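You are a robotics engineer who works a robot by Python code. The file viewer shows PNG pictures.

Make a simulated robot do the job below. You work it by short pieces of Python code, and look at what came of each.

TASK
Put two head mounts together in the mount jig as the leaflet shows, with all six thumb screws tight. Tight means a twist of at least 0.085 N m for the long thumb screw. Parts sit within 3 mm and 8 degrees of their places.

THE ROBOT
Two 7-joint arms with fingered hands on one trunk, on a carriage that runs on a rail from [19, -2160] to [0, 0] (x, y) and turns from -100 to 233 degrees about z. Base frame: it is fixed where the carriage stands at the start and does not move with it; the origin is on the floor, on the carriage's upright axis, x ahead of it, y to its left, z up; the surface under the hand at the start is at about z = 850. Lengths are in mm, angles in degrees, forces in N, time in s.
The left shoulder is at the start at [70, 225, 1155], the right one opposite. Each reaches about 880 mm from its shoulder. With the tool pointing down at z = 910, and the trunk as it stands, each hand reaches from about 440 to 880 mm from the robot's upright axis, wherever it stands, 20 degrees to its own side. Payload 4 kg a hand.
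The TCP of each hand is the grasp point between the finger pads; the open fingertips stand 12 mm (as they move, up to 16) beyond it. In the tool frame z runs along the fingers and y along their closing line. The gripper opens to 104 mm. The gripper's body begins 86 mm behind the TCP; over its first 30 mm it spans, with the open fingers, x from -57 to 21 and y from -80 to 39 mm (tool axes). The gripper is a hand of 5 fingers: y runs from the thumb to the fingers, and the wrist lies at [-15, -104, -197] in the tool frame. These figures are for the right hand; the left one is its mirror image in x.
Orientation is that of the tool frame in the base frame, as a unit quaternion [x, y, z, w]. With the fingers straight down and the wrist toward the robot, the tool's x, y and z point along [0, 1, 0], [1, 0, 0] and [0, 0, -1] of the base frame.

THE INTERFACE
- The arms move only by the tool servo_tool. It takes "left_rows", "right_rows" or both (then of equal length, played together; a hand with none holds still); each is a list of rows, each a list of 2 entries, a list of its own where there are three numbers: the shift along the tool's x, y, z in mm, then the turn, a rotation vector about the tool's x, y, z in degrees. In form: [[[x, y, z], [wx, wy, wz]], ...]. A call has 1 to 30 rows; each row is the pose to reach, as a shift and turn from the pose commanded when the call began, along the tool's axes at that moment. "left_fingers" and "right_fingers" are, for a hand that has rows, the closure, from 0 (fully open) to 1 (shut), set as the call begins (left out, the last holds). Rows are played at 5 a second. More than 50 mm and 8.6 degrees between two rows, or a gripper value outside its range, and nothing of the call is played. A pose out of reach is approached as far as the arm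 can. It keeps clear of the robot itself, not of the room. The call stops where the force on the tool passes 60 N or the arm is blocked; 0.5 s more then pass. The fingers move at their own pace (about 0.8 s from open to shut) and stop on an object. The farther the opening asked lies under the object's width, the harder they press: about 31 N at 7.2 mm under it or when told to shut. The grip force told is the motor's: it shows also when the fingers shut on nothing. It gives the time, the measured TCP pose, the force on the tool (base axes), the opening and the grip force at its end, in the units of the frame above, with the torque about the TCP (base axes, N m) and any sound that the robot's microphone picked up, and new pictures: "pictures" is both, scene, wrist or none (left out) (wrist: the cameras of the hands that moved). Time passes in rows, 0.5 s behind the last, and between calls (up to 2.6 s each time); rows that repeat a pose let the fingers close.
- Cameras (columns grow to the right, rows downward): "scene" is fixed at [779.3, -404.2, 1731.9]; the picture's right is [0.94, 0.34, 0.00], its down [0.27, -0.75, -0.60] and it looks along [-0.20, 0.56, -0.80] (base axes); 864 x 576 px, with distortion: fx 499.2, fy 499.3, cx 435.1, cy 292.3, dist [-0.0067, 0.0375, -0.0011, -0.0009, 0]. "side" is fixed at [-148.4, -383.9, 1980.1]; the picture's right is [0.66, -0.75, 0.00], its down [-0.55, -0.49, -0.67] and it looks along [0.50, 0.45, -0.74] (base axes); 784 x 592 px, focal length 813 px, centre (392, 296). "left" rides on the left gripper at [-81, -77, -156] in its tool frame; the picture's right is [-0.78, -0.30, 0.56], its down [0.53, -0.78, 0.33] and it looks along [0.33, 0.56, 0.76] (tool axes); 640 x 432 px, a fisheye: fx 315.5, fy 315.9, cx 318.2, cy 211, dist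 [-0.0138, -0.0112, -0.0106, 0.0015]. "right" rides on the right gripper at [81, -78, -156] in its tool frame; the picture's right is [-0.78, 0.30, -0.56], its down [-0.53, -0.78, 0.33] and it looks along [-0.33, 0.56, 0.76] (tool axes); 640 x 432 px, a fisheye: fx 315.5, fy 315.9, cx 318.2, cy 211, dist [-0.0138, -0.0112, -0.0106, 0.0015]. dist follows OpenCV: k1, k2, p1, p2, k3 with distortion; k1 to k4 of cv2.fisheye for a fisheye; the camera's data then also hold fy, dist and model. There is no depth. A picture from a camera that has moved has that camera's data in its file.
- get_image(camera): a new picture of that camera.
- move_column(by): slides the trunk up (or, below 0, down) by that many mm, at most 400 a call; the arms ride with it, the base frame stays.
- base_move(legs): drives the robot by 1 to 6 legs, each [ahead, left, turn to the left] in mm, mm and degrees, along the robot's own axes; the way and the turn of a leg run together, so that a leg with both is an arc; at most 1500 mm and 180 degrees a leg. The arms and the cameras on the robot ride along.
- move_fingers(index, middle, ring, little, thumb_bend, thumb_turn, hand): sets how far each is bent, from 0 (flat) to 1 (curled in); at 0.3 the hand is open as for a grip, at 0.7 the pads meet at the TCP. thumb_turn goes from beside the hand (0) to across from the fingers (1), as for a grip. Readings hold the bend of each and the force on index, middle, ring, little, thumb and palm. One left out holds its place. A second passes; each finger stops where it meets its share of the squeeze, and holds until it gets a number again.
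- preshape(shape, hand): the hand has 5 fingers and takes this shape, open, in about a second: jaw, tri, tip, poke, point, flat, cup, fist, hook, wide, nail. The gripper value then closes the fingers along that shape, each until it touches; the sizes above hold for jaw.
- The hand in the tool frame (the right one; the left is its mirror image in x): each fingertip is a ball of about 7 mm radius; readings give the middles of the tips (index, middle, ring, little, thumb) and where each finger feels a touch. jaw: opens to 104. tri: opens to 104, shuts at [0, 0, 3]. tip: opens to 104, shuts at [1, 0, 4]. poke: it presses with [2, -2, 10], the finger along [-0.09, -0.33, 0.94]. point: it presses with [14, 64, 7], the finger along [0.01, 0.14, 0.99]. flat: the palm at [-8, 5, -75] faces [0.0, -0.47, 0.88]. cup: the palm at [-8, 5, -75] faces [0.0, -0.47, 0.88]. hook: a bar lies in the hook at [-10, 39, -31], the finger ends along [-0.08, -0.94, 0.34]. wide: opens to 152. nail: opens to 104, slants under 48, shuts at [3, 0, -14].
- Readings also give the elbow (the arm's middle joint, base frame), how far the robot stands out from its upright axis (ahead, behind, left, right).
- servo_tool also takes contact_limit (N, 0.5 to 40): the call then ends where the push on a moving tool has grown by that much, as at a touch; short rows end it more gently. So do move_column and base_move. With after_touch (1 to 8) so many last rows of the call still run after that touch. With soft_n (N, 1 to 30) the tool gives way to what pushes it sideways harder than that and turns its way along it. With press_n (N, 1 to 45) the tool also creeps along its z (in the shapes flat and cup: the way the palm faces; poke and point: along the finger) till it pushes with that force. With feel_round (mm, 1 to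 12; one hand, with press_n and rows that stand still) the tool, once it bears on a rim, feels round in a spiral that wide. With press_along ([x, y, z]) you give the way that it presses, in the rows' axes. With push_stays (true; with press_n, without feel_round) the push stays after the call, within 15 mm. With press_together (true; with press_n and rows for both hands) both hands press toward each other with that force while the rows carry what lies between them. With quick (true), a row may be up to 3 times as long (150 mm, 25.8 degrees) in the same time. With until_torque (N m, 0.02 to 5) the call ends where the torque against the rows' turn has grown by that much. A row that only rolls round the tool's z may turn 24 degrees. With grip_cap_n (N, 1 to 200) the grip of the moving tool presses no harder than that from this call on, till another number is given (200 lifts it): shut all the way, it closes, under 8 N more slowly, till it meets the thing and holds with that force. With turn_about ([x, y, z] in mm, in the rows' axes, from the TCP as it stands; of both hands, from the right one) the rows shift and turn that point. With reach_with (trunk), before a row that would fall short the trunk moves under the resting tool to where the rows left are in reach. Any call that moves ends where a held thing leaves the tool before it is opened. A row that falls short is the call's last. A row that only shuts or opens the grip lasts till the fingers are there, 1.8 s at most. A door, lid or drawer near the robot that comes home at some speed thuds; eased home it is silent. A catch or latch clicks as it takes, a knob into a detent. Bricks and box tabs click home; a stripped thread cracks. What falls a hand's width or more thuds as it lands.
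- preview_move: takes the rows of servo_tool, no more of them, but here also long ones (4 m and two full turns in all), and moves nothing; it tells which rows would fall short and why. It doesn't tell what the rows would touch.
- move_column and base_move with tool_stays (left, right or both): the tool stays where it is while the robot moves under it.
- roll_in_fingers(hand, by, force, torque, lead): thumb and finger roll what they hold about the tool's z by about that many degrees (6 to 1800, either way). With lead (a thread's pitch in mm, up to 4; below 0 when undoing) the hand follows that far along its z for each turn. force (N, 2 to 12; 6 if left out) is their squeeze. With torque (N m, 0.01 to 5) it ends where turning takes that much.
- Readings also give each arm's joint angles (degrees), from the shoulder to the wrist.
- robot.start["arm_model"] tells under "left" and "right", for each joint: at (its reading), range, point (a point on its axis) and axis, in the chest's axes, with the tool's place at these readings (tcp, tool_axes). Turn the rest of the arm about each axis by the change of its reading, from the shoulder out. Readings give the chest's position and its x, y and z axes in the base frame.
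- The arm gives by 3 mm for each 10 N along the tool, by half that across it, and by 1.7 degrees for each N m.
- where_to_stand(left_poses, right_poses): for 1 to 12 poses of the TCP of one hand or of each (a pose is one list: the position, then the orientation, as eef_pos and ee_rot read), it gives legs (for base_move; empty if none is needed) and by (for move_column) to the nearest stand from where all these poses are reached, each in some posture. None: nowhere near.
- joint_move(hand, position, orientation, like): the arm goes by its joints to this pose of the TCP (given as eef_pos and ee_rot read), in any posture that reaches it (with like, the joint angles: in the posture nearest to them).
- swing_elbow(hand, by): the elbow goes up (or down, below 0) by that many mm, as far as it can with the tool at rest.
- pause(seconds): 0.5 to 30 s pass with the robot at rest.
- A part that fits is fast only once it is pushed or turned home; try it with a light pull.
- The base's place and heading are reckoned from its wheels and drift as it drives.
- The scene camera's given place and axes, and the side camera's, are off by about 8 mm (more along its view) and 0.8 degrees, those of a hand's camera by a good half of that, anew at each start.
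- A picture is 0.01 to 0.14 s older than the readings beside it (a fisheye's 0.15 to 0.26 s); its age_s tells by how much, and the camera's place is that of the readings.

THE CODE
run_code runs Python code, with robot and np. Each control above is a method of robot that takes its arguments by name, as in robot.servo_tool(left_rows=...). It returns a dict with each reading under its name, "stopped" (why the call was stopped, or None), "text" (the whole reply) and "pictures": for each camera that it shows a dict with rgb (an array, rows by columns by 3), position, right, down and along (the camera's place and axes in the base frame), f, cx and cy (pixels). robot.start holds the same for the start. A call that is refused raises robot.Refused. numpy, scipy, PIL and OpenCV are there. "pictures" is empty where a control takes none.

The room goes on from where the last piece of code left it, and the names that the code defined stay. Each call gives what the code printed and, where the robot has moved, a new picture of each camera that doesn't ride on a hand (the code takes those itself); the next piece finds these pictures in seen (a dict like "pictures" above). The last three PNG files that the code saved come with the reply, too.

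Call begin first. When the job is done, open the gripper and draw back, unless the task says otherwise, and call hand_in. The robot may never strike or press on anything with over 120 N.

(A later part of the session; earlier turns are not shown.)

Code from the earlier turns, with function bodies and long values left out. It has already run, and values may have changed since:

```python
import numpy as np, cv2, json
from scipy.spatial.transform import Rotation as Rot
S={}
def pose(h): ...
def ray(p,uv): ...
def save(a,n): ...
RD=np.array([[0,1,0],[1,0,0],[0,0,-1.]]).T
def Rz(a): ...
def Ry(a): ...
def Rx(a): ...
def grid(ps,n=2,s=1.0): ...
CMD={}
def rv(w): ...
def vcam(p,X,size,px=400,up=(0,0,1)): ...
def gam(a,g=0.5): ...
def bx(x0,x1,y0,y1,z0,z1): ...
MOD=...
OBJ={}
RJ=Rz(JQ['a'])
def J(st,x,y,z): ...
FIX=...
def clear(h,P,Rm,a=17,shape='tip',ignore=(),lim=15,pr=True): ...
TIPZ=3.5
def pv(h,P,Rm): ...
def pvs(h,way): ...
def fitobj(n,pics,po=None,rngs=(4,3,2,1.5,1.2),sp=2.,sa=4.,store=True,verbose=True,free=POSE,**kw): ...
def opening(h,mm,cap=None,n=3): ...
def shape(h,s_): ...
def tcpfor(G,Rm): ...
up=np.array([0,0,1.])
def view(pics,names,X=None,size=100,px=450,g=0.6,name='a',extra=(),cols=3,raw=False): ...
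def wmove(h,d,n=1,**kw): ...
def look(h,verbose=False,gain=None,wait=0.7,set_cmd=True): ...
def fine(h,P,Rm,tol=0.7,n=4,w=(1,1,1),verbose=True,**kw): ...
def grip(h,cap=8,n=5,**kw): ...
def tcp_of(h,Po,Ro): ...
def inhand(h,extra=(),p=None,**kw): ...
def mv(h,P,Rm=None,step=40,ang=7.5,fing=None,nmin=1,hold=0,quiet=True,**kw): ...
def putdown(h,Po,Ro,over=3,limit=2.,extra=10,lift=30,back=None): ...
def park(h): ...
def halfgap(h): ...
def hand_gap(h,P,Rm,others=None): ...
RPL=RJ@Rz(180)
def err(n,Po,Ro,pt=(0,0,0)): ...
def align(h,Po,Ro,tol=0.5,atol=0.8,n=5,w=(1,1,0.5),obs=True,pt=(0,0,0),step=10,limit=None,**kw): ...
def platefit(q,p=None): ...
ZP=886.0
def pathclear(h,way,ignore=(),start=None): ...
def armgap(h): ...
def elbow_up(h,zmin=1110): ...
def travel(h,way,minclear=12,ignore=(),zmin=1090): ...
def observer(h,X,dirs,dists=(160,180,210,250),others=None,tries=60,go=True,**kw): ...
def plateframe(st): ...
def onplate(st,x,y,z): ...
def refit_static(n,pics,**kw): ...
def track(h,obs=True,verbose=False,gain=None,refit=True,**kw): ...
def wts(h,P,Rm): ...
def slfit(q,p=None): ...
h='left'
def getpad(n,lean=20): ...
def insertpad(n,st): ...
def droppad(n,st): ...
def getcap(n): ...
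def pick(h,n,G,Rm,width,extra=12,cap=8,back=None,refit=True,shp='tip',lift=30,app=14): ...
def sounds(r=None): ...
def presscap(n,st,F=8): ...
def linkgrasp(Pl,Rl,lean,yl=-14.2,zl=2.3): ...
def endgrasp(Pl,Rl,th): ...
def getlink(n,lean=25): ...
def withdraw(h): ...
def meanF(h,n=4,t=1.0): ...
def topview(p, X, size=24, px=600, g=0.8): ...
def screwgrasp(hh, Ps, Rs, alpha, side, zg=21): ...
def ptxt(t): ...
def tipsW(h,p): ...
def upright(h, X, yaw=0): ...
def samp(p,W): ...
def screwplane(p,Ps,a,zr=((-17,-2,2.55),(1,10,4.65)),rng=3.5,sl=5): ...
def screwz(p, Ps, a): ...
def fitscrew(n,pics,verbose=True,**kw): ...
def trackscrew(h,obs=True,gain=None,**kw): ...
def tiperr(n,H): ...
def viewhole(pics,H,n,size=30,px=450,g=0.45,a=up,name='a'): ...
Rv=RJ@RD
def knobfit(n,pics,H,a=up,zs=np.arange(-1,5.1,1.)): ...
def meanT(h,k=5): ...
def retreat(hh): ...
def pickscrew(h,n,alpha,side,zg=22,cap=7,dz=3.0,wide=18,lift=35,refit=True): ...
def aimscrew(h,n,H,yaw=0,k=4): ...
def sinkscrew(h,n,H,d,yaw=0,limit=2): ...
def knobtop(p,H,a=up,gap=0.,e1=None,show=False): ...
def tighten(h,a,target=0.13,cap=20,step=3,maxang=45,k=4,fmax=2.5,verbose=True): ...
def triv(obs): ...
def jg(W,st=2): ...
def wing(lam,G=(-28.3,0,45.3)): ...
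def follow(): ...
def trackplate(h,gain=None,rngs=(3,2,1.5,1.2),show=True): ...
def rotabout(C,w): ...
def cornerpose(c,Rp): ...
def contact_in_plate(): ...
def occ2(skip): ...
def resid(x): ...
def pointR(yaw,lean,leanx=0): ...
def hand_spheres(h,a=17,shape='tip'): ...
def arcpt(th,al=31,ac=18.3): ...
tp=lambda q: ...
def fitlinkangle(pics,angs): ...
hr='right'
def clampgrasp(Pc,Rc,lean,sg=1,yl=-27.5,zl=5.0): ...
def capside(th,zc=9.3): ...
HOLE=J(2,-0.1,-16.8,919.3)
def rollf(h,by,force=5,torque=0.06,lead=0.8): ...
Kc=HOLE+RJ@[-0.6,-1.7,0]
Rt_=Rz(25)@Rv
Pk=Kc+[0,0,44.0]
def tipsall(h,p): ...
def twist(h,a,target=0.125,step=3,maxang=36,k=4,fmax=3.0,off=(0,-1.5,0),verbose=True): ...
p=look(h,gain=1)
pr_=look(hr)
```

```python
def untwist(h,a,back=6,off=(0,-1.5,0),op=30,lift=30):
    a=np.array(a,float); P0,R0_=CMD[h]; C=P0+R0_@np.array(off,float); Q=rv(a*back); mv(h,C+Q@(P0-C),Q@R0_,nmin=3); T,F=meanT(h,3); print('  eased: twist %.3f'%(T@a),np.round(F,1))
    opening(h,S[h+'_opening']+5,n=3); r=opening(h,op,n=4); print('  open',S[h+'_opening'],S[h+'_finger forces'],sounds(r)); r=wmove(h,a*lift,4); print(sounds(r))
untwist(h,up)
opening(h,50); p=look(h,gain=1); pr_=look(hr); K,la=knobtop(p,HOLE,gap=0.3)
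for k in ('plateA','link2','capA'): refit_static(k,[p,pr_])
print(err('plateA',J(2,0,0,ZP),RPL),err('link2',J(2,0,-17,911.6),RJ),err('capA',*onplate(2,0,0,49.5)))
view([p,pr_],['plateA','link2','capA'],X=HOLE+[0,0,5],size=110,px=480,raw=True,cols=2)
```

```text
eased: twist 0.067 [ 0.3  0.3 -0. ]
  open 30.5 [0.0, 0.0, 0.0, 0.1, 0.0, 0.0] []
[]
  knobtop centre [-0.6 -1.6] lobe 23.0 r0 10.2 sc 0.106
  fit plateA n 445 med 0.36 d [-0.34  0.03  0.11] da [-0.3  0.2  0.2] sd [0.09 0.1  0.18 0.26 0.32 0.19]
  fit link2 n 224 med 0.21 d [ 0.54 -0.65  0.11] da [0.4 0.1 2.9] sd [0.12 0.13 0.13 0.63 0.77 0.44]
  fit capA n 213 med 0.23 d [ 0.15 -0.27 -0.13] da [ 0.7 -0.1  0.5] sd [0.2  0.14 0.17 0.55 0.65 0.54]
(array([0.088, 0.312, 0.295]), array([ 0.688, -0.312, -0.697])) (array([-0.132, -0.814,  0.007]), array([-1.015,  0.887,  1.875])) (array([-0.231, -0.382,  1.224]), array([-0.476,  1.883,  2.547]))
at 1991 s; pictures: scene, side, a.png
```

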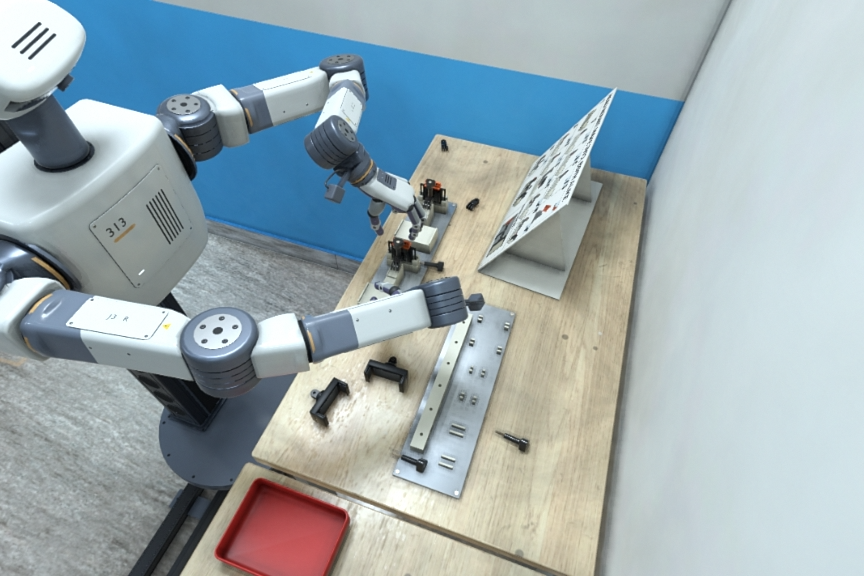

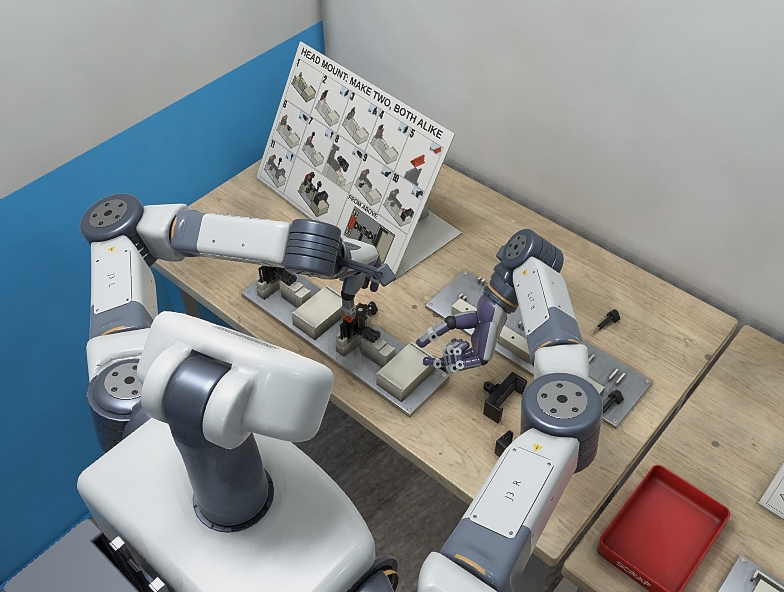

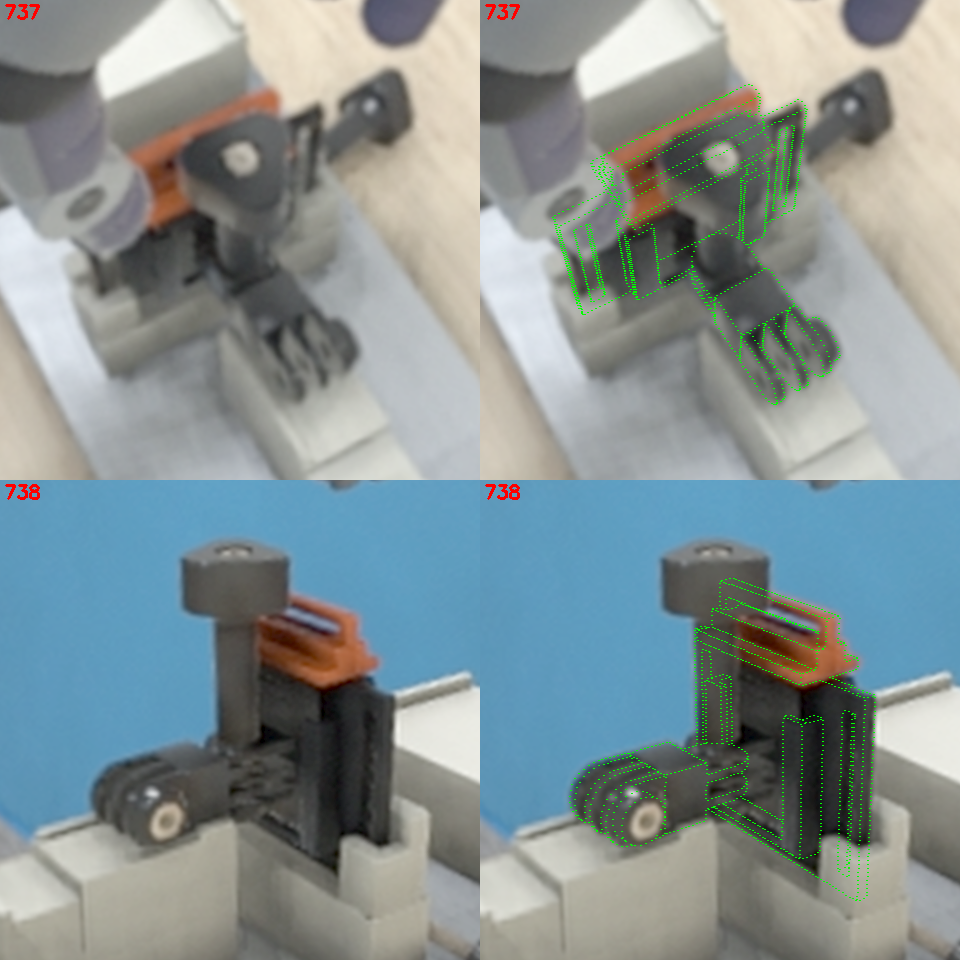

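```python
wmove(h,[0,0,40],2); shape(h,'tip'); opening(h,56)
OBJ['screw2']=(HOLE+RJ@[-0.1,-0.8,0.2],RJ@Rx(1)@Rz(23))
n='link3'; Pl,Rl=OBJ[n]; print(LK if 'LK' in globals() else '', [np.round(np.r_[V.min(0),V.max(0)],1).tolist() for V in MOD['link']()], TIPZ)
G,Rm=endgrasp(Pl,Rl,55); Pg=tcpfor(G,Rm); clear(h,Pg,Rm,35,ignore=[n]); way=[(CMD[h][0]*[1,1,0]+[0,0,1060],Rv),(Pg*[1,1,0]+[0,0,1060],Rz(-66)@RD),(Pg+60*up,Rm),(Pg,Rm)]; print(pvs(h,way))
for Xd,yaw in (((450,640),0),((450,640),20),((430,700),0),((430,700),24)):
    Ro=Rz(yaw)@Rx(-8)@Ry(90); Po=np.array([Xd[0],Xd[1],857.6]); Q=Ro@Rl.T; G2=Po+Q@(G-Pl); Rm2=Q@Rm; P2=tcpfor(G2,Rm2)
    print(Xd,yaw,np.round(G2,1),clear(h,P2,Rm2,35,ignore=[n],pr=False),pvs(h,way+[(Pg+80*up,Rm),(P2+80*up,Rm2),(P2,Rm2)]))
```

```text
[[-7.2, -19.9, -7.1, 7.2, -8.5, 7.1], [-7.2, -8.5, -4.2, 7.2, 7.2, -2.1], [-7.2, -8.5, 2.1, 7.2, 7.2, 4.2], [-7.4, -35.2, -7.2, -5.3, -19.9, 7.2], [-1.0, -35.2, -7.2, 1.0, -19.9, 7.2], [5.3, -35.2, -7.2, 7.4, -19.9, 7.2], [7.4, -33.7, -5.7, 10.8, -22.3, 5.7]] 3.5
  clear [(0.1, 'table', 'indextip')]
(6 rows) left hand would fall short: row 3 (row 3: joint 6 at its end (1 is at the shoulder); short by 23.0 mm and 3.0 degrees; another posture of the arm reaches the last pose; with reach_with the robot looks for a place from which the rows are in reach)
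(450, 640) 0 [450.6 626.1 859.5] [(-2.6, 'table', 'thumbtip')] (11 rows) left hand would fall short: row 3, 9, 10, 11 (row 3: joint 6 at its end (1 is at the shoulder); short by 23.0 mm and 3.0 degrees; no clear posture reaches the last pose from here; with reach_with the robot looks for a place from which the rows are in reach)
(450, 640) 20 [455.3 627.2 859.5] [(-2.6, 'table', 'thumbtip')] (11 rows) left hand would fall short: row 3, 10, 11 (row 3: joint 6 at its end (1 is at the shoulder); short by 23.0 mm and 3.0 degrees; no clear posture reaches the last pose from here; with reach_with the robot looks for a place from which the rows are in reach)
(430, 700) 0 [430.6 686.1 859.5] [(-2.6, 'table', 'thumbtip')] (11 rows) left hand would fall short: row 3, 9, 10, 11 (row 3: joint 6 at its end (1 is at the shoulder); short by 23.0 mm and 3.0 degrees; no clear posture reaches the last pose from here; with reach_with the robot looks for a place from which the rows are in reach)
(430, 700) 24 [436.2 687.6 859.5] [(-2.6, 'table', 'thumbtip')] (10 rows) left hand would fall short: row 3, 9, 10 (row 3: joint 6 at its end (1 is at the shoulder); short by 23.0 mm and 3.0 degrees; no clear posture reaches the last pose from here; with reach_with the robot looks for a place from which the rows are in reach)
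at 1995 s; pictures: scene, side
```

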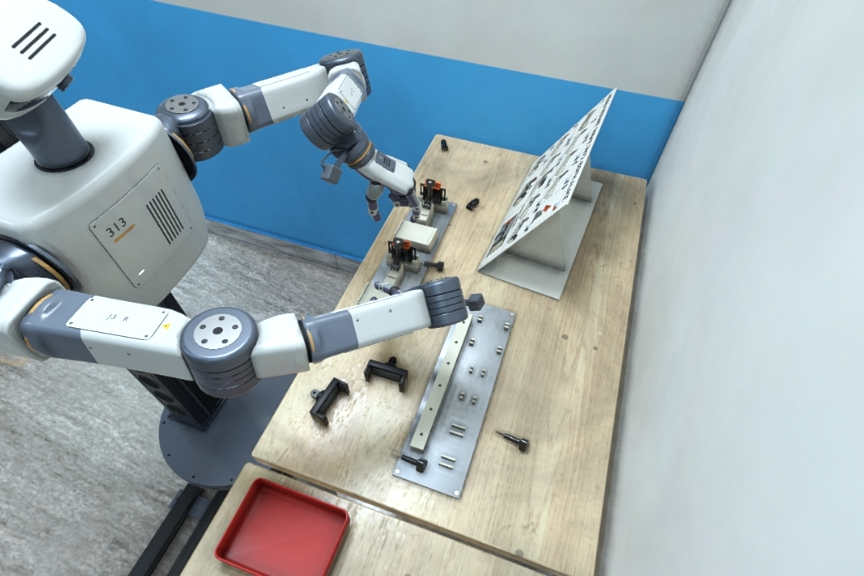

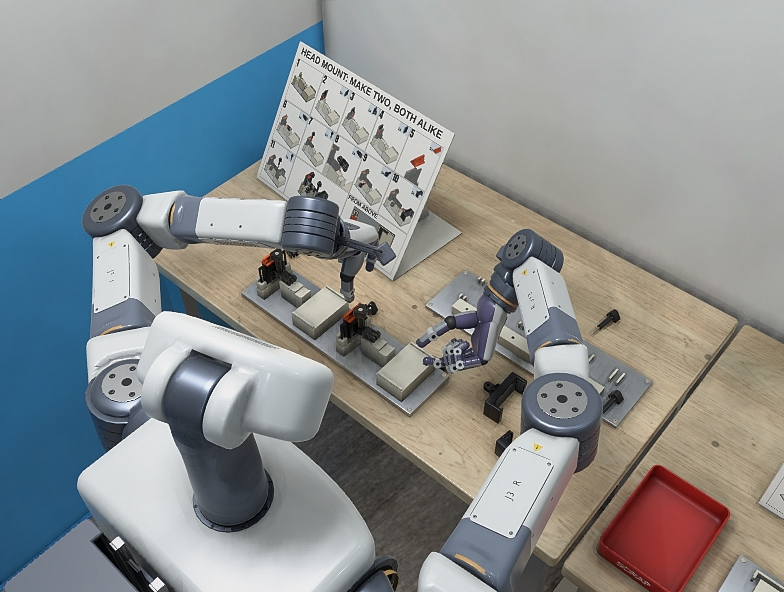

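```python
import time
t0=time.time()
for th in (55,):
  G,Rm=endgrasp(Pl,Rl,th)
  for Xd in ((420,40),(450,620),(420,600),(450,700),(520,640),(585,230),(400,740)):
    out=[]
    for yaw in (-45,-20,0,20,45,70,90):
        Ro=Rz(yaw)@Rx(-8)@Ry(90); Po=np.array([Xd[0],Xd[1],860.0]); Q=Ro@Rl.T; G2=Po+Q@(G-Pl); Rm2=Q@Rm; P2=tcpfor(G2,Rm2)
        c=clear(h,P2,Rm2,35,ignore=[n],pr=False,lim=5); c=[x for x in c if x[1]!='table']
        t=pvs(h,[(P2*[1,1,0]+[0,0,1040],Rz(yaw-90)@RD),(P2+30*up,Rm2),(P2,Rm2)])
        out.append((yaw,'ok' if t=='ok' else ('alt' if 'another posture' in t else 'no'),c[:1]))
    print(th,Xd,out)
print(time.time()-t0)
print(t)
```

```text
55 (420, 40) [(-45, 'no', []), (-20, 'no', []), (0, 'no', [(0.9, 'jig', 'thumb')]), (20, 'ok', [(-9.0, 'screw2', 'wrist')]), (45, 'ok', [(-2.4, 'capA', 'wrist')]), (70, 'ok', [(0.6, 'jig', 'little')]), (90, 'ok', [(-9.4, 'jig', 'little')])]
55 (450, 620) [(-45, 'no', []), (-20, 'no', []), (0, 'no', []), (20, 'no', []), (45, 'no', []), (70, 'ok', []), (90, 'ok', [])]
55 (420, 600) [(-45, 'alt', []), (-20, 'no', []), (0, 'no', []), (20, 'no', []), (45, 'no', []), (70, 'ok', []), (90, 'ok', [])]
55 (450, 700) [(-45, 'no', []), (-20, 'no', []), (0, 'no', []), (20, 'no', []), (45, 'no', []), (70, 'no', []), (90, 'no', [])]
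55 (520, 640) [(-45, 'no', [(4.5, 'leaflet', 'wrist')]), (-20, 'no', []), (0, 'no', []), (20, 'no', []), (45, 'no', []), (70, 'no', []), (90, 'ok', [])]
55 (585, 230) [(-45, 'no', []), (-20, 'no', [(-40.5, 'leaflet', 'wrist')]), (0, 'no', [(-34.5, 'leaflet', 'wrist')]), (20, 'ok', [(3.6, 'leaflet', 'palm')]), (45, 'ok', []), (70, 'ok', [(1.1, 'rack', 'indextip')]), (90, 'ok', [(-2.1, 'plateA', 'thumb')])]
55 (400, 740) [(-45, 'no', []), (-20, 'no', []), (0, 'no', []), (20, 'no', []), (45, 'no', []), (70, 'no', []), (90, 'no', [])]
36.18987464904785
(3 rows) left hand would fall short: row 2, 3 (row 2: the arm is stretched; short by 33.0 mm and 8.0 degrees; no clear posture reaches the last pose from here; it does with the tool turned by [30.0, 0.0, 4.0] degrees about the base axes; with reach_with the robot looks for a place from which the rows are in reach)
at 1995 s; pictures: scene, side
```

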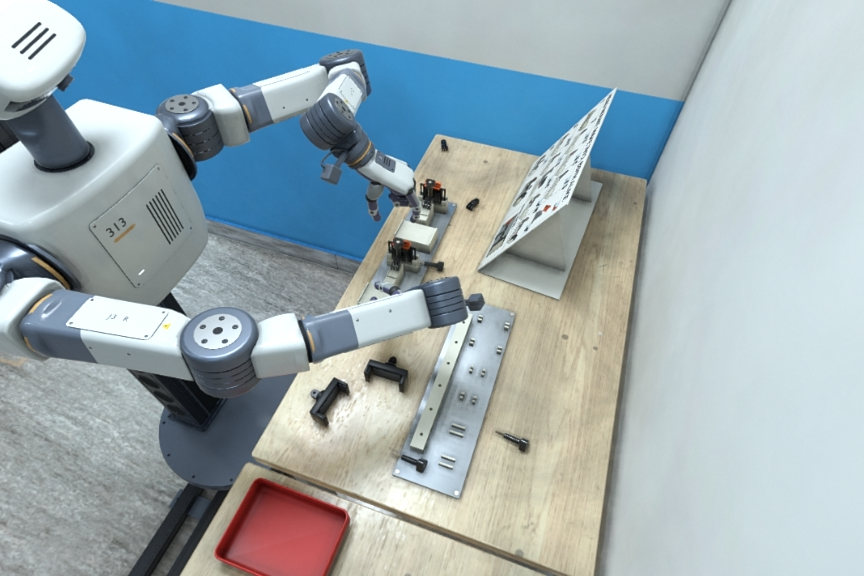

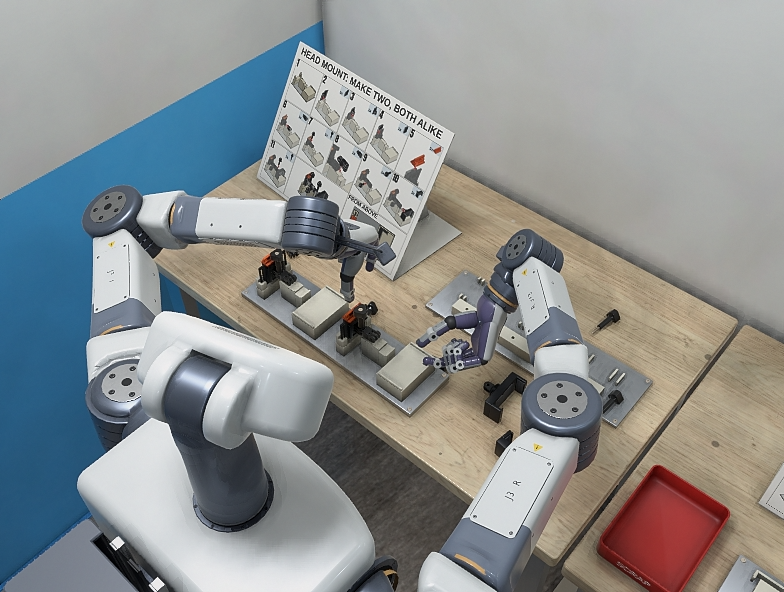

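```python
def endgrasp(Pl,Rl,th,xo=-2.3,zo=0.8):
    Rm=Rl@Ry(-th)@Rz(-90)@RD; return Pl+Rl@[xo,-14,zo],Rm
def short(t): return 'ok' if t=='ok' else ('alt' if 'another posture' in t else 'no')+t[t.find('short:')+6:t.find(';')][:70]
def chk(G,Rm,a,ign,pre=None,hh=None):
    hh=hh or h; P2=tcpfor(G,Rm); c=[x for x in clear(hh,P2,Rm,a,ignore=ign,pr=False,lim=6) if not(x[1]=='table' and x[2].endswith('tip'))]
    way=([(P2*[1,1,0]+[0,0,1040],pre)] if pre is not None else [])+[(P2+50*up,Rm),(P2,Rm)]
    return short(pvs(hh,way)),c[:2]
for nn in ('link3','link1'):
    Pl,Rl=OBJ[nn]; yaw=np.degrees(np.arctan2(Rl[1,0],Rl[0,0]))
    for th in (45,50,55,60): print(nn,th,chk(*endgrasp(Pl,Rl,th),35,[nn],Rz(yaw-90)@Ry(0)@RD),chk(*endgrasp(Pl,Rl,th),35,[nn]))
for Xd in ((450,620),(420,620)):
  for yaw in (55,62,70,80):
    Po=np.array([Xd[0],Xd[1],857.4]); Rl=Rz(yaw); G,Rm=endgrasp(Po,Rl,55); Q=Rz(yaw)@Rx(-4)@Ry(90)@Rl.T
    print(Xd,yaw,'end',chk(G,Rm,35,['link3']),'down',chk(Po+Q@(G-Po),Q@Rm,35,['link3']),'regrasp',chk(*linkgrasp(Po,Rz(yaw)@Rx(-8),27),20,['link3']))
```

```text
link3 45 ('alt row 2 (row 2: joint 6 at its end (1 is at the shoulder)', []) ('ok', [])
link3 50 ('alt row 2 (row 2: joint 6 at its end (1 is at the shoulder)', []) ('ok', [])
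link3 55 ('alt row 2 (row 2: joint 6 at its end (1 is at the shoulder)', []) ('ok', [])
link3 60 ('alt row 2 (row 2: joint 6 at its end (1 is at the shoulder)', []) ('ok', [])
link1 45 ('alt row 3 (row 3: joint 6 at its end (1 is at the shoulder)', [(-0.8, 'jig', 'index')]) ('ok', [(-0.8, 'jig', 'index')])
link1 50 ('alt row 3 (row 3: joint 6 at its end (1 is at the shoulder)', [(-0.1, 'jig', 'index')]) ('ok', [(-0.1, 'jig', 'index')])
link1 55 ('alt row 3 (row 3: joint 6 at its end (1 is at the shoulder)', [(-0.3, 'jig', 'index')]) ('ok', [(-0.3, 'jig', 'index')])
link1 60 ('alt row 3, 6 (row 3: joint 6 at its end (1 is at the shoulder)', [(-3.2, 'table', 'cam'), (-1.2, 'jig', 'index')]) ('ok', [(-3.2, 'table', 'cam'), (-1.2, 'jig', 'index')])
(450, 620) 55 end ('ok', []) down ('no row 2, 3 (row 2: the arm is stretched', []) regrasp ('ok', [])
(450, 620) 62 end ('ok', []) down ('no row 3 (row 3: the arm is stretched', []) regrasp ('ok', [])
(450, 620) 70 end ('ok', []) down ('ok', []) regrasp ('ok', [])
(450, 620) 80 end ('ok', []) down ('ok', []) regrasp ('ok', [])
(420, 620) 55 end ('ok', []) down ('no row 3 (row 3: the arm is stretched', []) regrasp ('ok', [(2.4, 'screw3', 'cam')])
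(420, 620) 62 end ('ok', []) down ('ok', []) regrasp ('ok', [(3.6, 'screw3', 'cam')])
(420, 620) 70 end ('ok', []) down ('ok', []) regrasp ('ok', [])
(420, 620) 80 end ('ok', []) down ('ok', []) regrasp ('ok', [])
at 1995 s; pictures: scene, side
```

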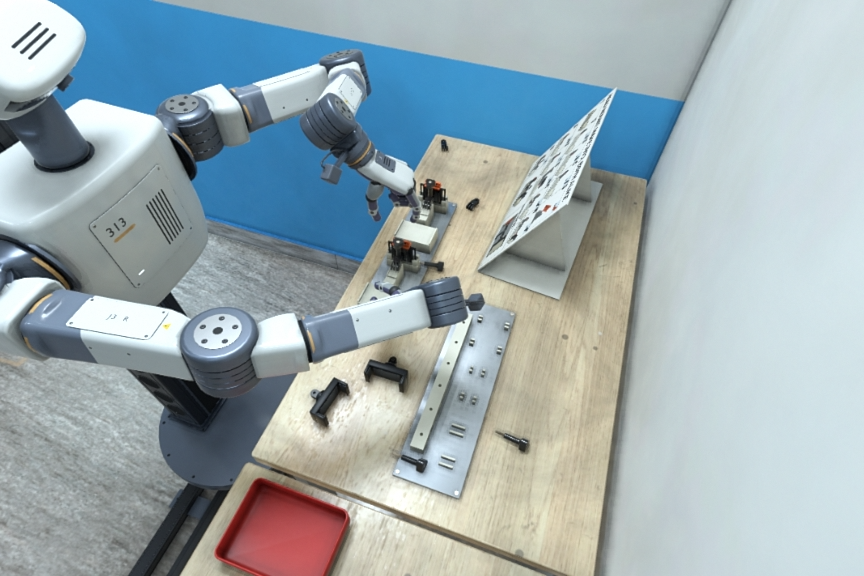

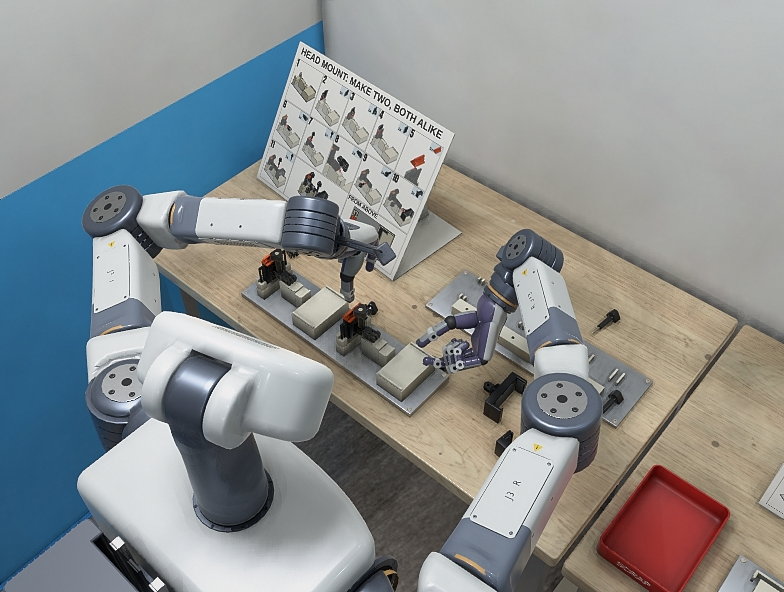

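```python
n='link3'; Pl,Rl=OBJ[n]; G,Rm=endgrasp(Pl,Rl,54); Pg=tcpfor(G,Rm)
travel(h,[(CMD[h][0]*[1,1,0]+[0,0,1070],Rv),(np.array([450,560,1070.]),Rz(10)@Ry(-20)@Rz(-30)@RD),(Pg+130*up,Rm),(Pg+60*up,Rm)])
p=pick(h,n,G,Rm,43,extra=11,cap=6,app=14,lift=35,back=up)
view([p],[n],size=80,px=450,raw=True,cols=2)
```

```text
at [417. 715. 920.] elbow [-12.8, 551.4, 1106.5] clear (99,) arm (130, 'link3')
  clear [(0.3, 'table', 'indextip')]
  fine 3 e [-0.36  0.07 -0.49] ea [ 0.03 -0.05  0.01] nm 39
  fit link3 n 338 med 0.24 d [ 1.38 -0.28 -0.  ] da [ 0.   0.  -0.2] sd [0.16 0.09 0.64]
  at grasp e [-1.86  0.14  0.79]
  fine 3 e [ 1.2  -0.5  -0.69] ea [ 0.1  -0.06 -0.03] nm 7
  grip open 38.9 force 6.1 ff [6.9, 0.0, 0.1, 0.0, 5.9, 0.1] F [0.7, 0.2, 3.2] tips [ 0.  26.3  3.8] [  0.7 -26.7   3. ] None
  fit link3 n 135 med 0.14 d [-0.13 -0.35  0.04] da [-0.8  0.1 -0.2] sd [0.88 0.22 0.17 0.53 0.59 2.14]
  open 38.9 [3.2, 0.0, 0.0, 0.0, 3.3, 0.0]
at 2018 s; pictures: scene, side, a.png
```

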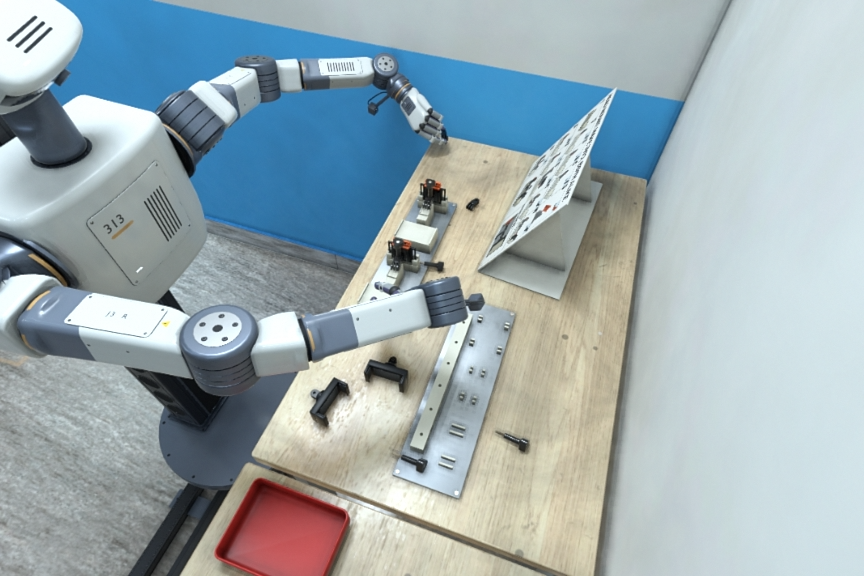

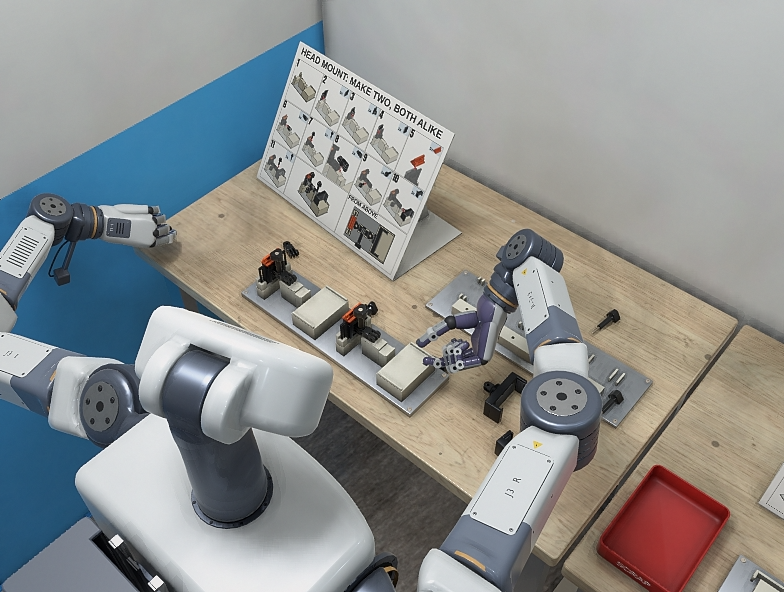

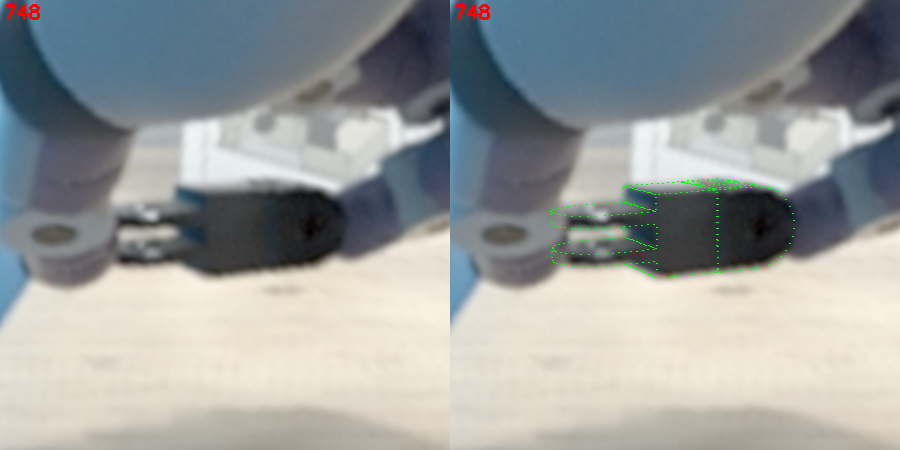

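```python
def rolldown(n,Xd=(440,620),yaw=80):
    Ro=Rz(yaw)@Rx(-5)@Ry(90); Po=np.array([Xd[0],Xd[1],857.5]); P2,R2=tcp_of(h,Po,Ro)
    Pm,Rm_=tcp_of(h,Po+50*up,Rz(yaw-15)@Ry(30))
    travel(h,[(Pm,Rm_),(P2+40*up,R2)],zmin=1060,minclear=8)
    p=inhand(h,sp=1.,sa=3.); print(S[h+'_finger forces'],err(n,Po+40*up,Ro)); view([p],[n],size=80,px=450,raw=True,cols=2)
    return Po,Ro
Po,Ro=rolldown(n)
```

```text
at [454. 619. 903.] elbow [138.0, 559.6, 1140.1] clear (37.0, 'table', 'thumbtip') arm (92, 'link3')
  fit link3 n 126 med 0.17 d [-0.22  0.05  0.15] da [-0.2 -0.4  0.3] sd [0.43 0.23 0.8  0.87 2.12 0.45]
[2.9, 0.0, 0.0, 0.0, 3.1, 0.0] (array([1.456, 0.057, 0.319]), array([-0.23 , -0.314,  0.23 ]))
at 2023 s; pictures: scene, side, a.png
```

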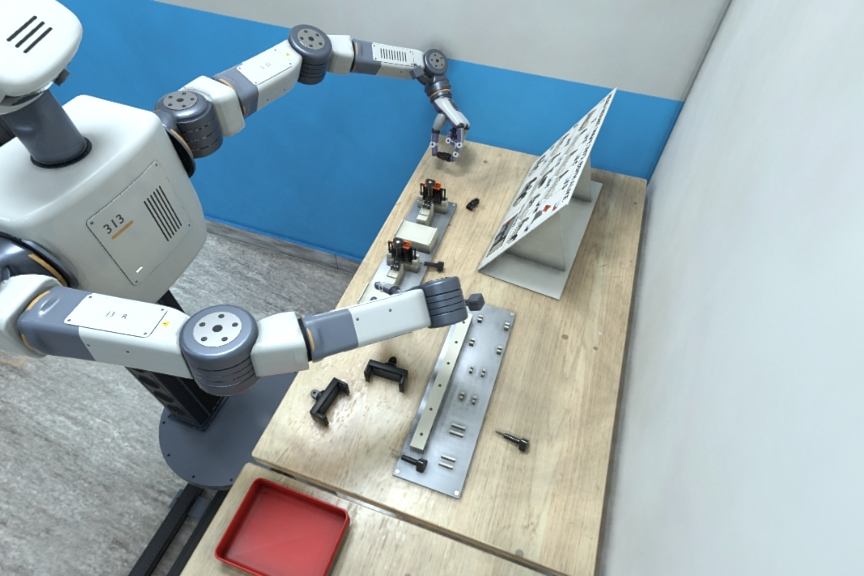

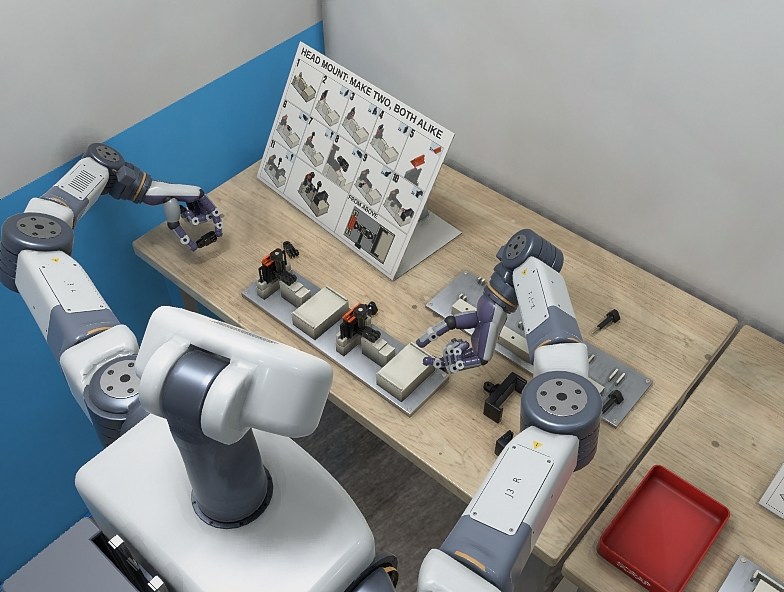

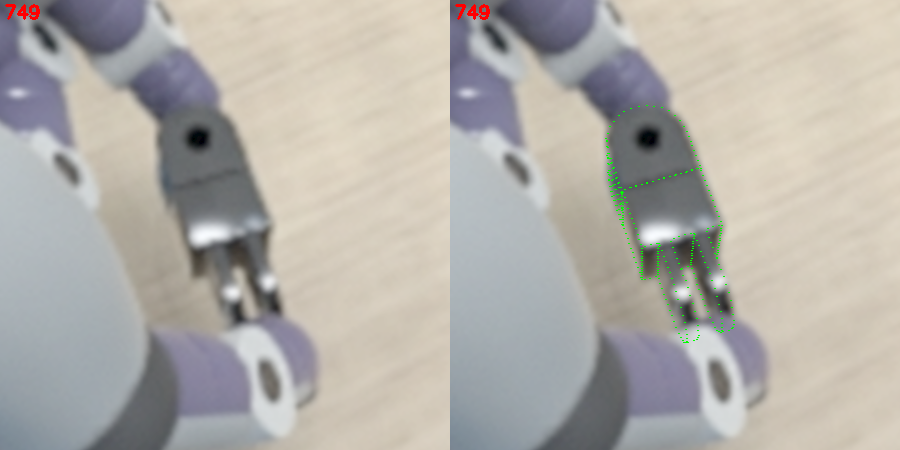

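```python
print([np.round(np.r_[V.min(0),V.max(0)]).tolist() for V in FIX['wall']])
p=putdown(h,Po,Ro,over=2,limit=1.5,extra=10,lift=30)
print(err(n,Po,Ro)); view([p],[n],size=80,px=450,raw=True,cols=2)
```

```text
[[985.0, -1200.0, 0.0, 1100.0, 1200.0, 2000.0]]
  fine 2 e [-0.29  0.38 -0.11] ea [ 0.13  0.33 -0.23] nm 496
  [resync] err 4.7 mm 0.2 deg pos [453.8 619.9 865.6] F [-0.2, -0.3, 0.6] T [0.0, 0.0, 0.0] stopped in row 4 (left hand): the force on the tool changed by as much as was asked; the commanded p
  lower: left [-0.15  0.13  3.06] F [0.1, 0.1, 1.0]
  fit link3 n 105 med 0.26 d [-0.58 -0.17  0.02] da [-0.7 -0.3  1.5] sd [0.73 0.42 1.36 1.36 2.84 0.86]
(array([-0.794, -0.348,  0.969]), array([-0.714, -0.301,  1.32 ]))
at 2034 s; pictures: scene, side, a.png
```

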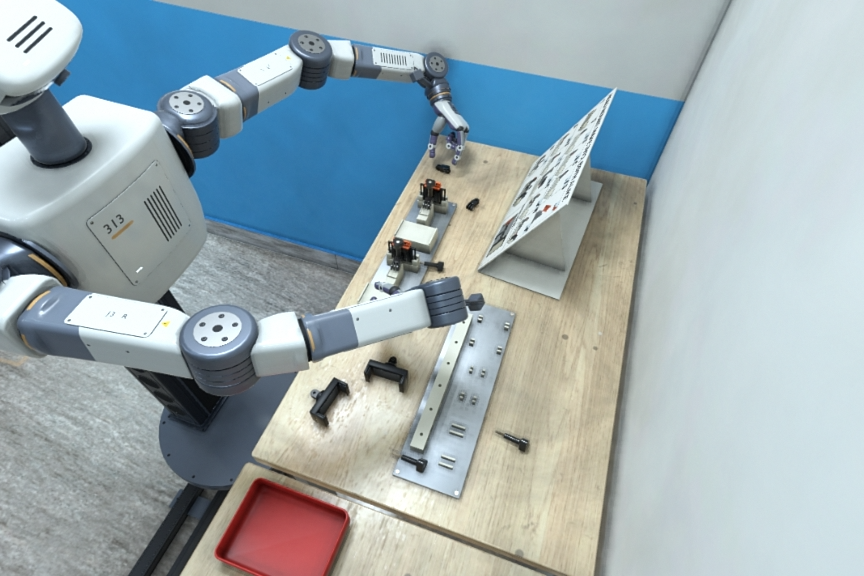

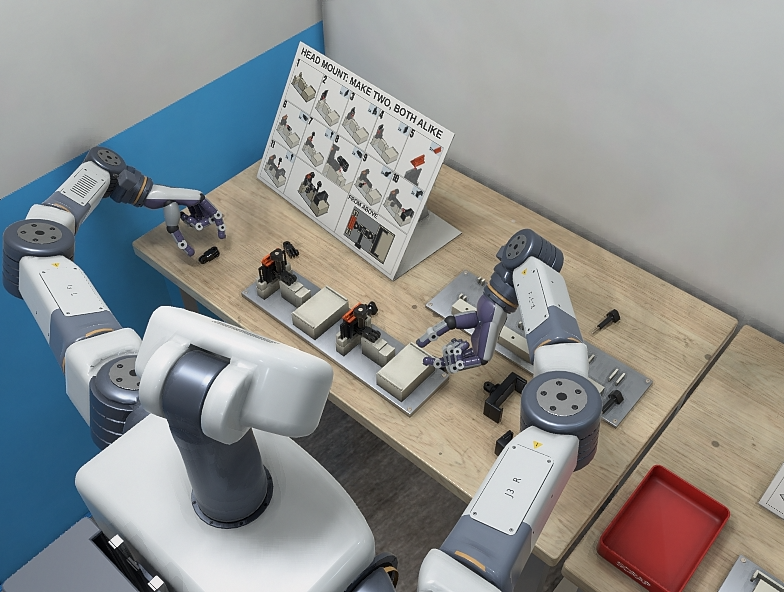

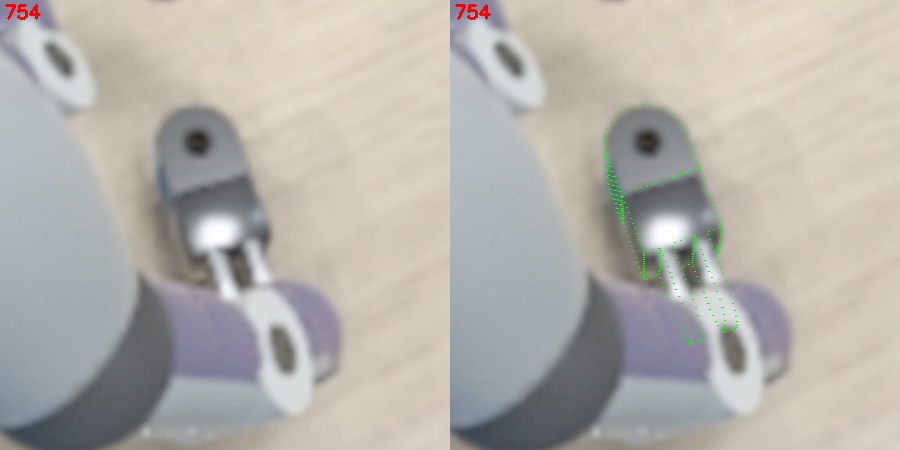

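```python
ps,pd=seen['scene'],seen['side']
print(ps.keys(),pd.keys())
try:
    print(triv([(ps,(683,101)),(pd,(323,22))]))
except Exception as e: print(e)
P,Rm=pose(h); print('wrist',P+Rm@np.array([15,-104,-197]),'elbow',S[h+'_elbow'],S['stands out'])
print([np.round(np.r_[V.min(0),V.max(0)]).tolist() for V in FIX['table']])
```

```text
dict_keys(['position', 'right', 'down', 'along', 'f', 'cx', 'cy', 'fy', 'dist', 'model', 'age_s', 'rgb']) dict_keys(['position', 'right', 'down', 'along', 'f', 'cx', 'cy', 'age_s', 'rgb'])
[ 973.856  815.493 1053.557]
wrist [ 364.402  765.928 1038.328] elbow [140.7, 557.6, 1126.0] [713.0, 228.0, 828.0, 2381.0]
[[372.0, -1200.0, 800.0, 980.0, 752.0, 850.0]]
at 2034 s; pictures: none, as the robot has not moved
```

```python
Pl,Rl=OBJ[n]; Rg=Rl@Ry(-90); G,Rm=linkgrasp(Pl,Rg,30,zl=0.8); Pg=tcpfor(G,Rm)
P0,R0_=CMD[h]; mv(h,P0+[0,-15,30],R0_); print(S['stands out'])
mv(h,Pg+[0,-20,110],Rz(80)@RD); print(S['stands out']); opening(h,26); p1=look(h,gain=1)
mv(h,Pg+[0,0,70],Rm); print(S['stands out'],S[h+'_elbow'],armgap(h)); p2=look(h,gain=1); pr_=look(hr)
save(grid([p1['rgb'],p2['rgb'],pr_['rgb']],2),'a')
```

```text
[712.0, 228.0, 812.0, 2381.0]
[713.0, 228.0, 650.0, 2381.0]
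[713.0, 228.0, 660.0, 2381.0] [189.0, 544.4, 1115.3] (105, 'screw3')
at 2044 s; pictures: scene, side, a.png
```

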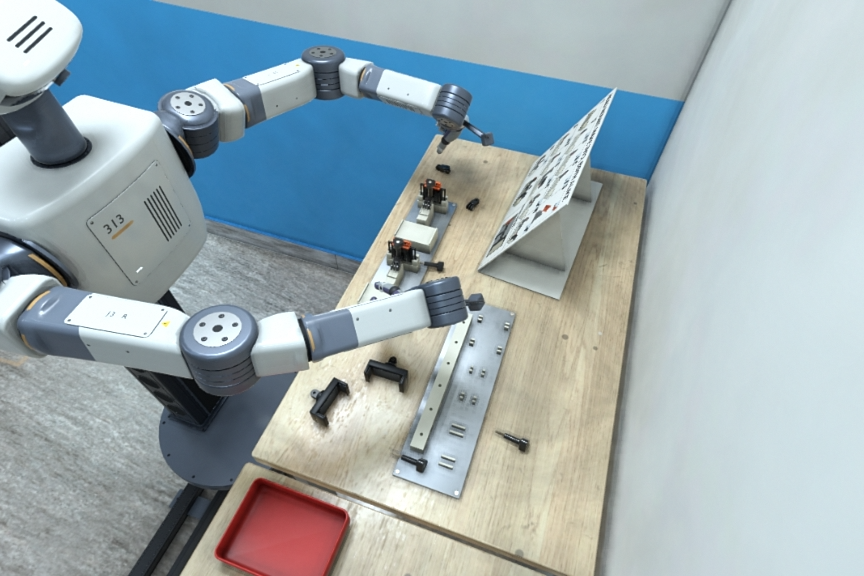

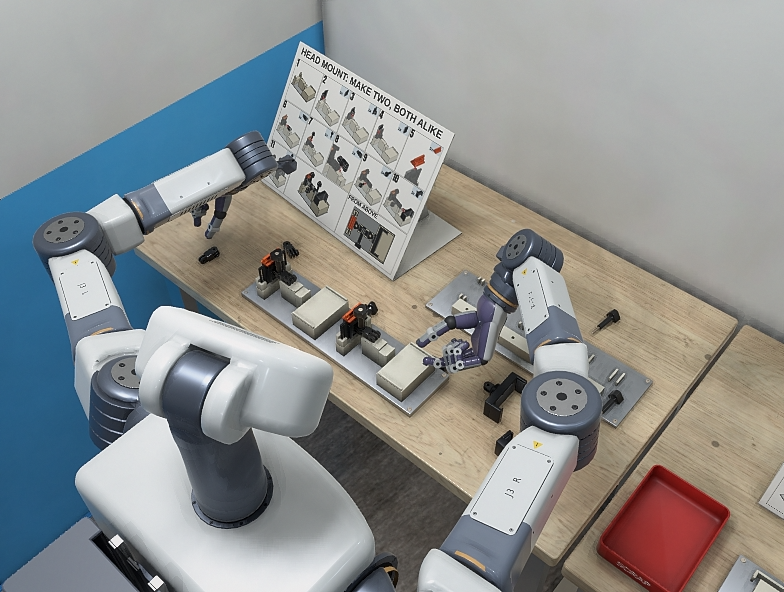

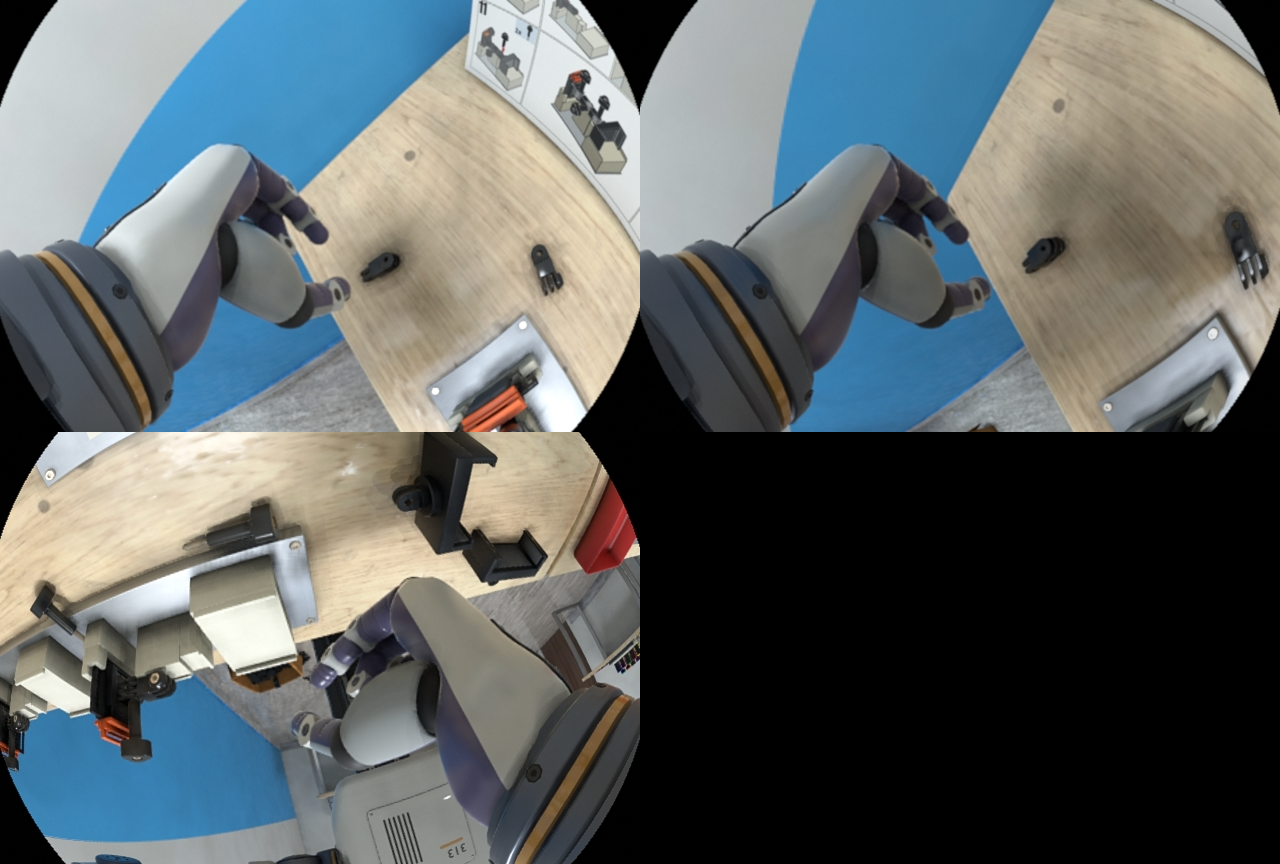

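```python
def bandedge(p,box):
    im=p['rgb'].astype(float); b=cv2.GaussianBlur(im[...,2]-im[...,0],(0,0),0.7); pts=[]
    x0,x1,y0,y1=box; m=(b>55).astype(np.uint8); gray=(np.abs(b)<22)&(im.mean(-1)>120)
    e=m&cv2.dilate((1-m),np.ones((3,3),np.uint8))&cv2.dilate(gray.astype(np.uint8),np.ones((7,7),np.uint8))
    ys,xs=np.nonzero(e[y0:y1,x0:x1]); return np.stack([xs+x0,ys+y0],1).astype(float)
rows=[]
for p,box in ((p1,(90,235,10,200)),(p2,(130,180,10,190)),(pr_,(60,280,395,418))):
    uv=bandedge(p,box); D=ray(p,uv); s_=np.median(D[:,2]/D[:,1]); c=p['position']; print(len(uv),np.round(c),s_,np.percentile(D[:,2]/D[:,1],[10,90])); rows.append((-s_,1,c[2]-s_*c[1]))
A=np.array(rows); print(np.linalg.lstsq(A[:,:2],A[:,2],rcond=None))
for p,uv in ((p1,(300,368)),(p2,(350,375))):
    d=ray(p,[uv])[0]; print(p['position']+d*(0-p['position'][2])/d[2])
```

```text
462 [ 518.  501. 1132.] -0.2607540243392311 [-0.508 -0.258]
262 [ 579.  514. 1049.] -0.0009910064303255098 [-0.124  0.001]
212 [ 669.  107. 1016.] 0.047908315107632965 [0.046 0.051]
(array([ 817.106, 1049.769]), array([1.348]), np.int32(2), array([1.737, 0.234]))
[-294.994  836.023    0.   ]
[-799.061  823.226    0.   ]
at 2044 s; pictures: none, as the robot has not moved
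```

```python
FIX['sidewall']=[bx(-1500,1100,812,900,0,2000)]
fitobj(n,[p1,p2],sp=1.5,sa=3.); Pl,Rl=OBJ[n]; Rg=Rl@Ry(-90); print(Pl,Rot.from_matrix(Rg).as_euler('ZYX',degrees=True))
fitobj('link1',[p1,p2],sp=1.5,sa=3.,free=['x','y','rz'])
# check the insertion pose for several leans
def L2pose(st):
    Pa,Ra=OBJ['link0' if st==1 else 'link2']; return Pa+Ra@[0,-28,0],Ra@Ry(90)
for st in (1,2):
    Po,Ro=L2pose(st); print(st,jg(Po,st))
    for lean in (20,25,30,35):
        G,Rm=linkgrasp(Po,Ro@Ry(-90),lean,zl=1.5); print(lean,clear(h,tcpfor(G,Rm),Rm,20,pr=False,ignore=[n]),clear(h,tcpfor(G,Rm),Rm,14,pr=False,ignore=[n]))
```

```text
fit link3 n 330 med 0.17 d [-0.17  0.98 -0.37] da [-0.3 -5.6 -1.7] sd [0.23 0.23 0.46 0.8  0.74 0.36]
[439.14  621.033 856.724] [ 79.604   0.035 -10.992]
  fit link1 n 383 med 0.23 d [-0.25  0.01 -0.  ] da [ 0.   0.  -0.3] sd [0.06 0.1  0.24]
1 [  0.  -45.2 911.6]
20 [(1.9, 'link0', 'indextip'), (2.1, 'jig', 'thumbtip'), (3.7, 'screw3', 'little')] [(-0.4, 'link0', 'indextip'), (1.0, 'jig', 'thumbtip'), (3.7, 'screw3', 'little')]
25 [(1.9, 'link0', 'indextip'), (2.1, 'jig', 'thumbtip'), (7.3, 'screw3', 'little')] [(-0.5, 'link0', 'indextip'), (1.0, 'jig', 'thumbtip'), (7.3, 'screw3', 'little')]
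30 [(1.9, 'link0', 'indextip'), (2.1, 'jig', 'thumbtip'), (13.0, 'screw3', 'little')] [(-0.5, 'link0', 'indextip'), (1.0, 'jig', 'thumbtip'), (13.0, 'screw3', 'little')]
35 [(1.9, 'link0', 'indextip'), (2.1, 'jig', 'thumbtip')] [(-0.5, 'link0', 'indextip'), (1.0, 'jig', 'thumbtip')]
2 [  0.8 -45.8 912.1]
20 [(1.9, 'link2', 'indextip'), (2.1, 'jig', 'thumbtip'), (4.3, 'screw2', 'little')] [(-0.4, 'link2', 'indextip'), (2.1, 'jig', 'thumbtip'), (4.3, 'screw2', 'little')]
25 [(1.9, 'link2', 'indextip'), (2.1, 'jig', 'thumbtip'), (6.0, 'screw2', 'little')] [(-0.5, 'link2', 'indextip'), (2.0, 'jig', 'thumbtip'), (6.0, 'screw2', 'little')]
30 [(1.9, 'link2', 'indextip'), (2.1, 'jig', 'thumbtip'), (9.9, 'screw2', 'little')] [(-0.5, 'link2', 'indextip'), (2.0, 'jig', 'thumbtip'), (9.9, 'screw2', 'little')]
35 [(1.9, 'link2', 'indextip'), (2.1, 'jig', 'thumbtip')] [(-0.5, 'link2', 'indextip'), (2.0, 'jig', 'thumbtip')]
at 2044 s; pictures: none, as the robot has not moved
```

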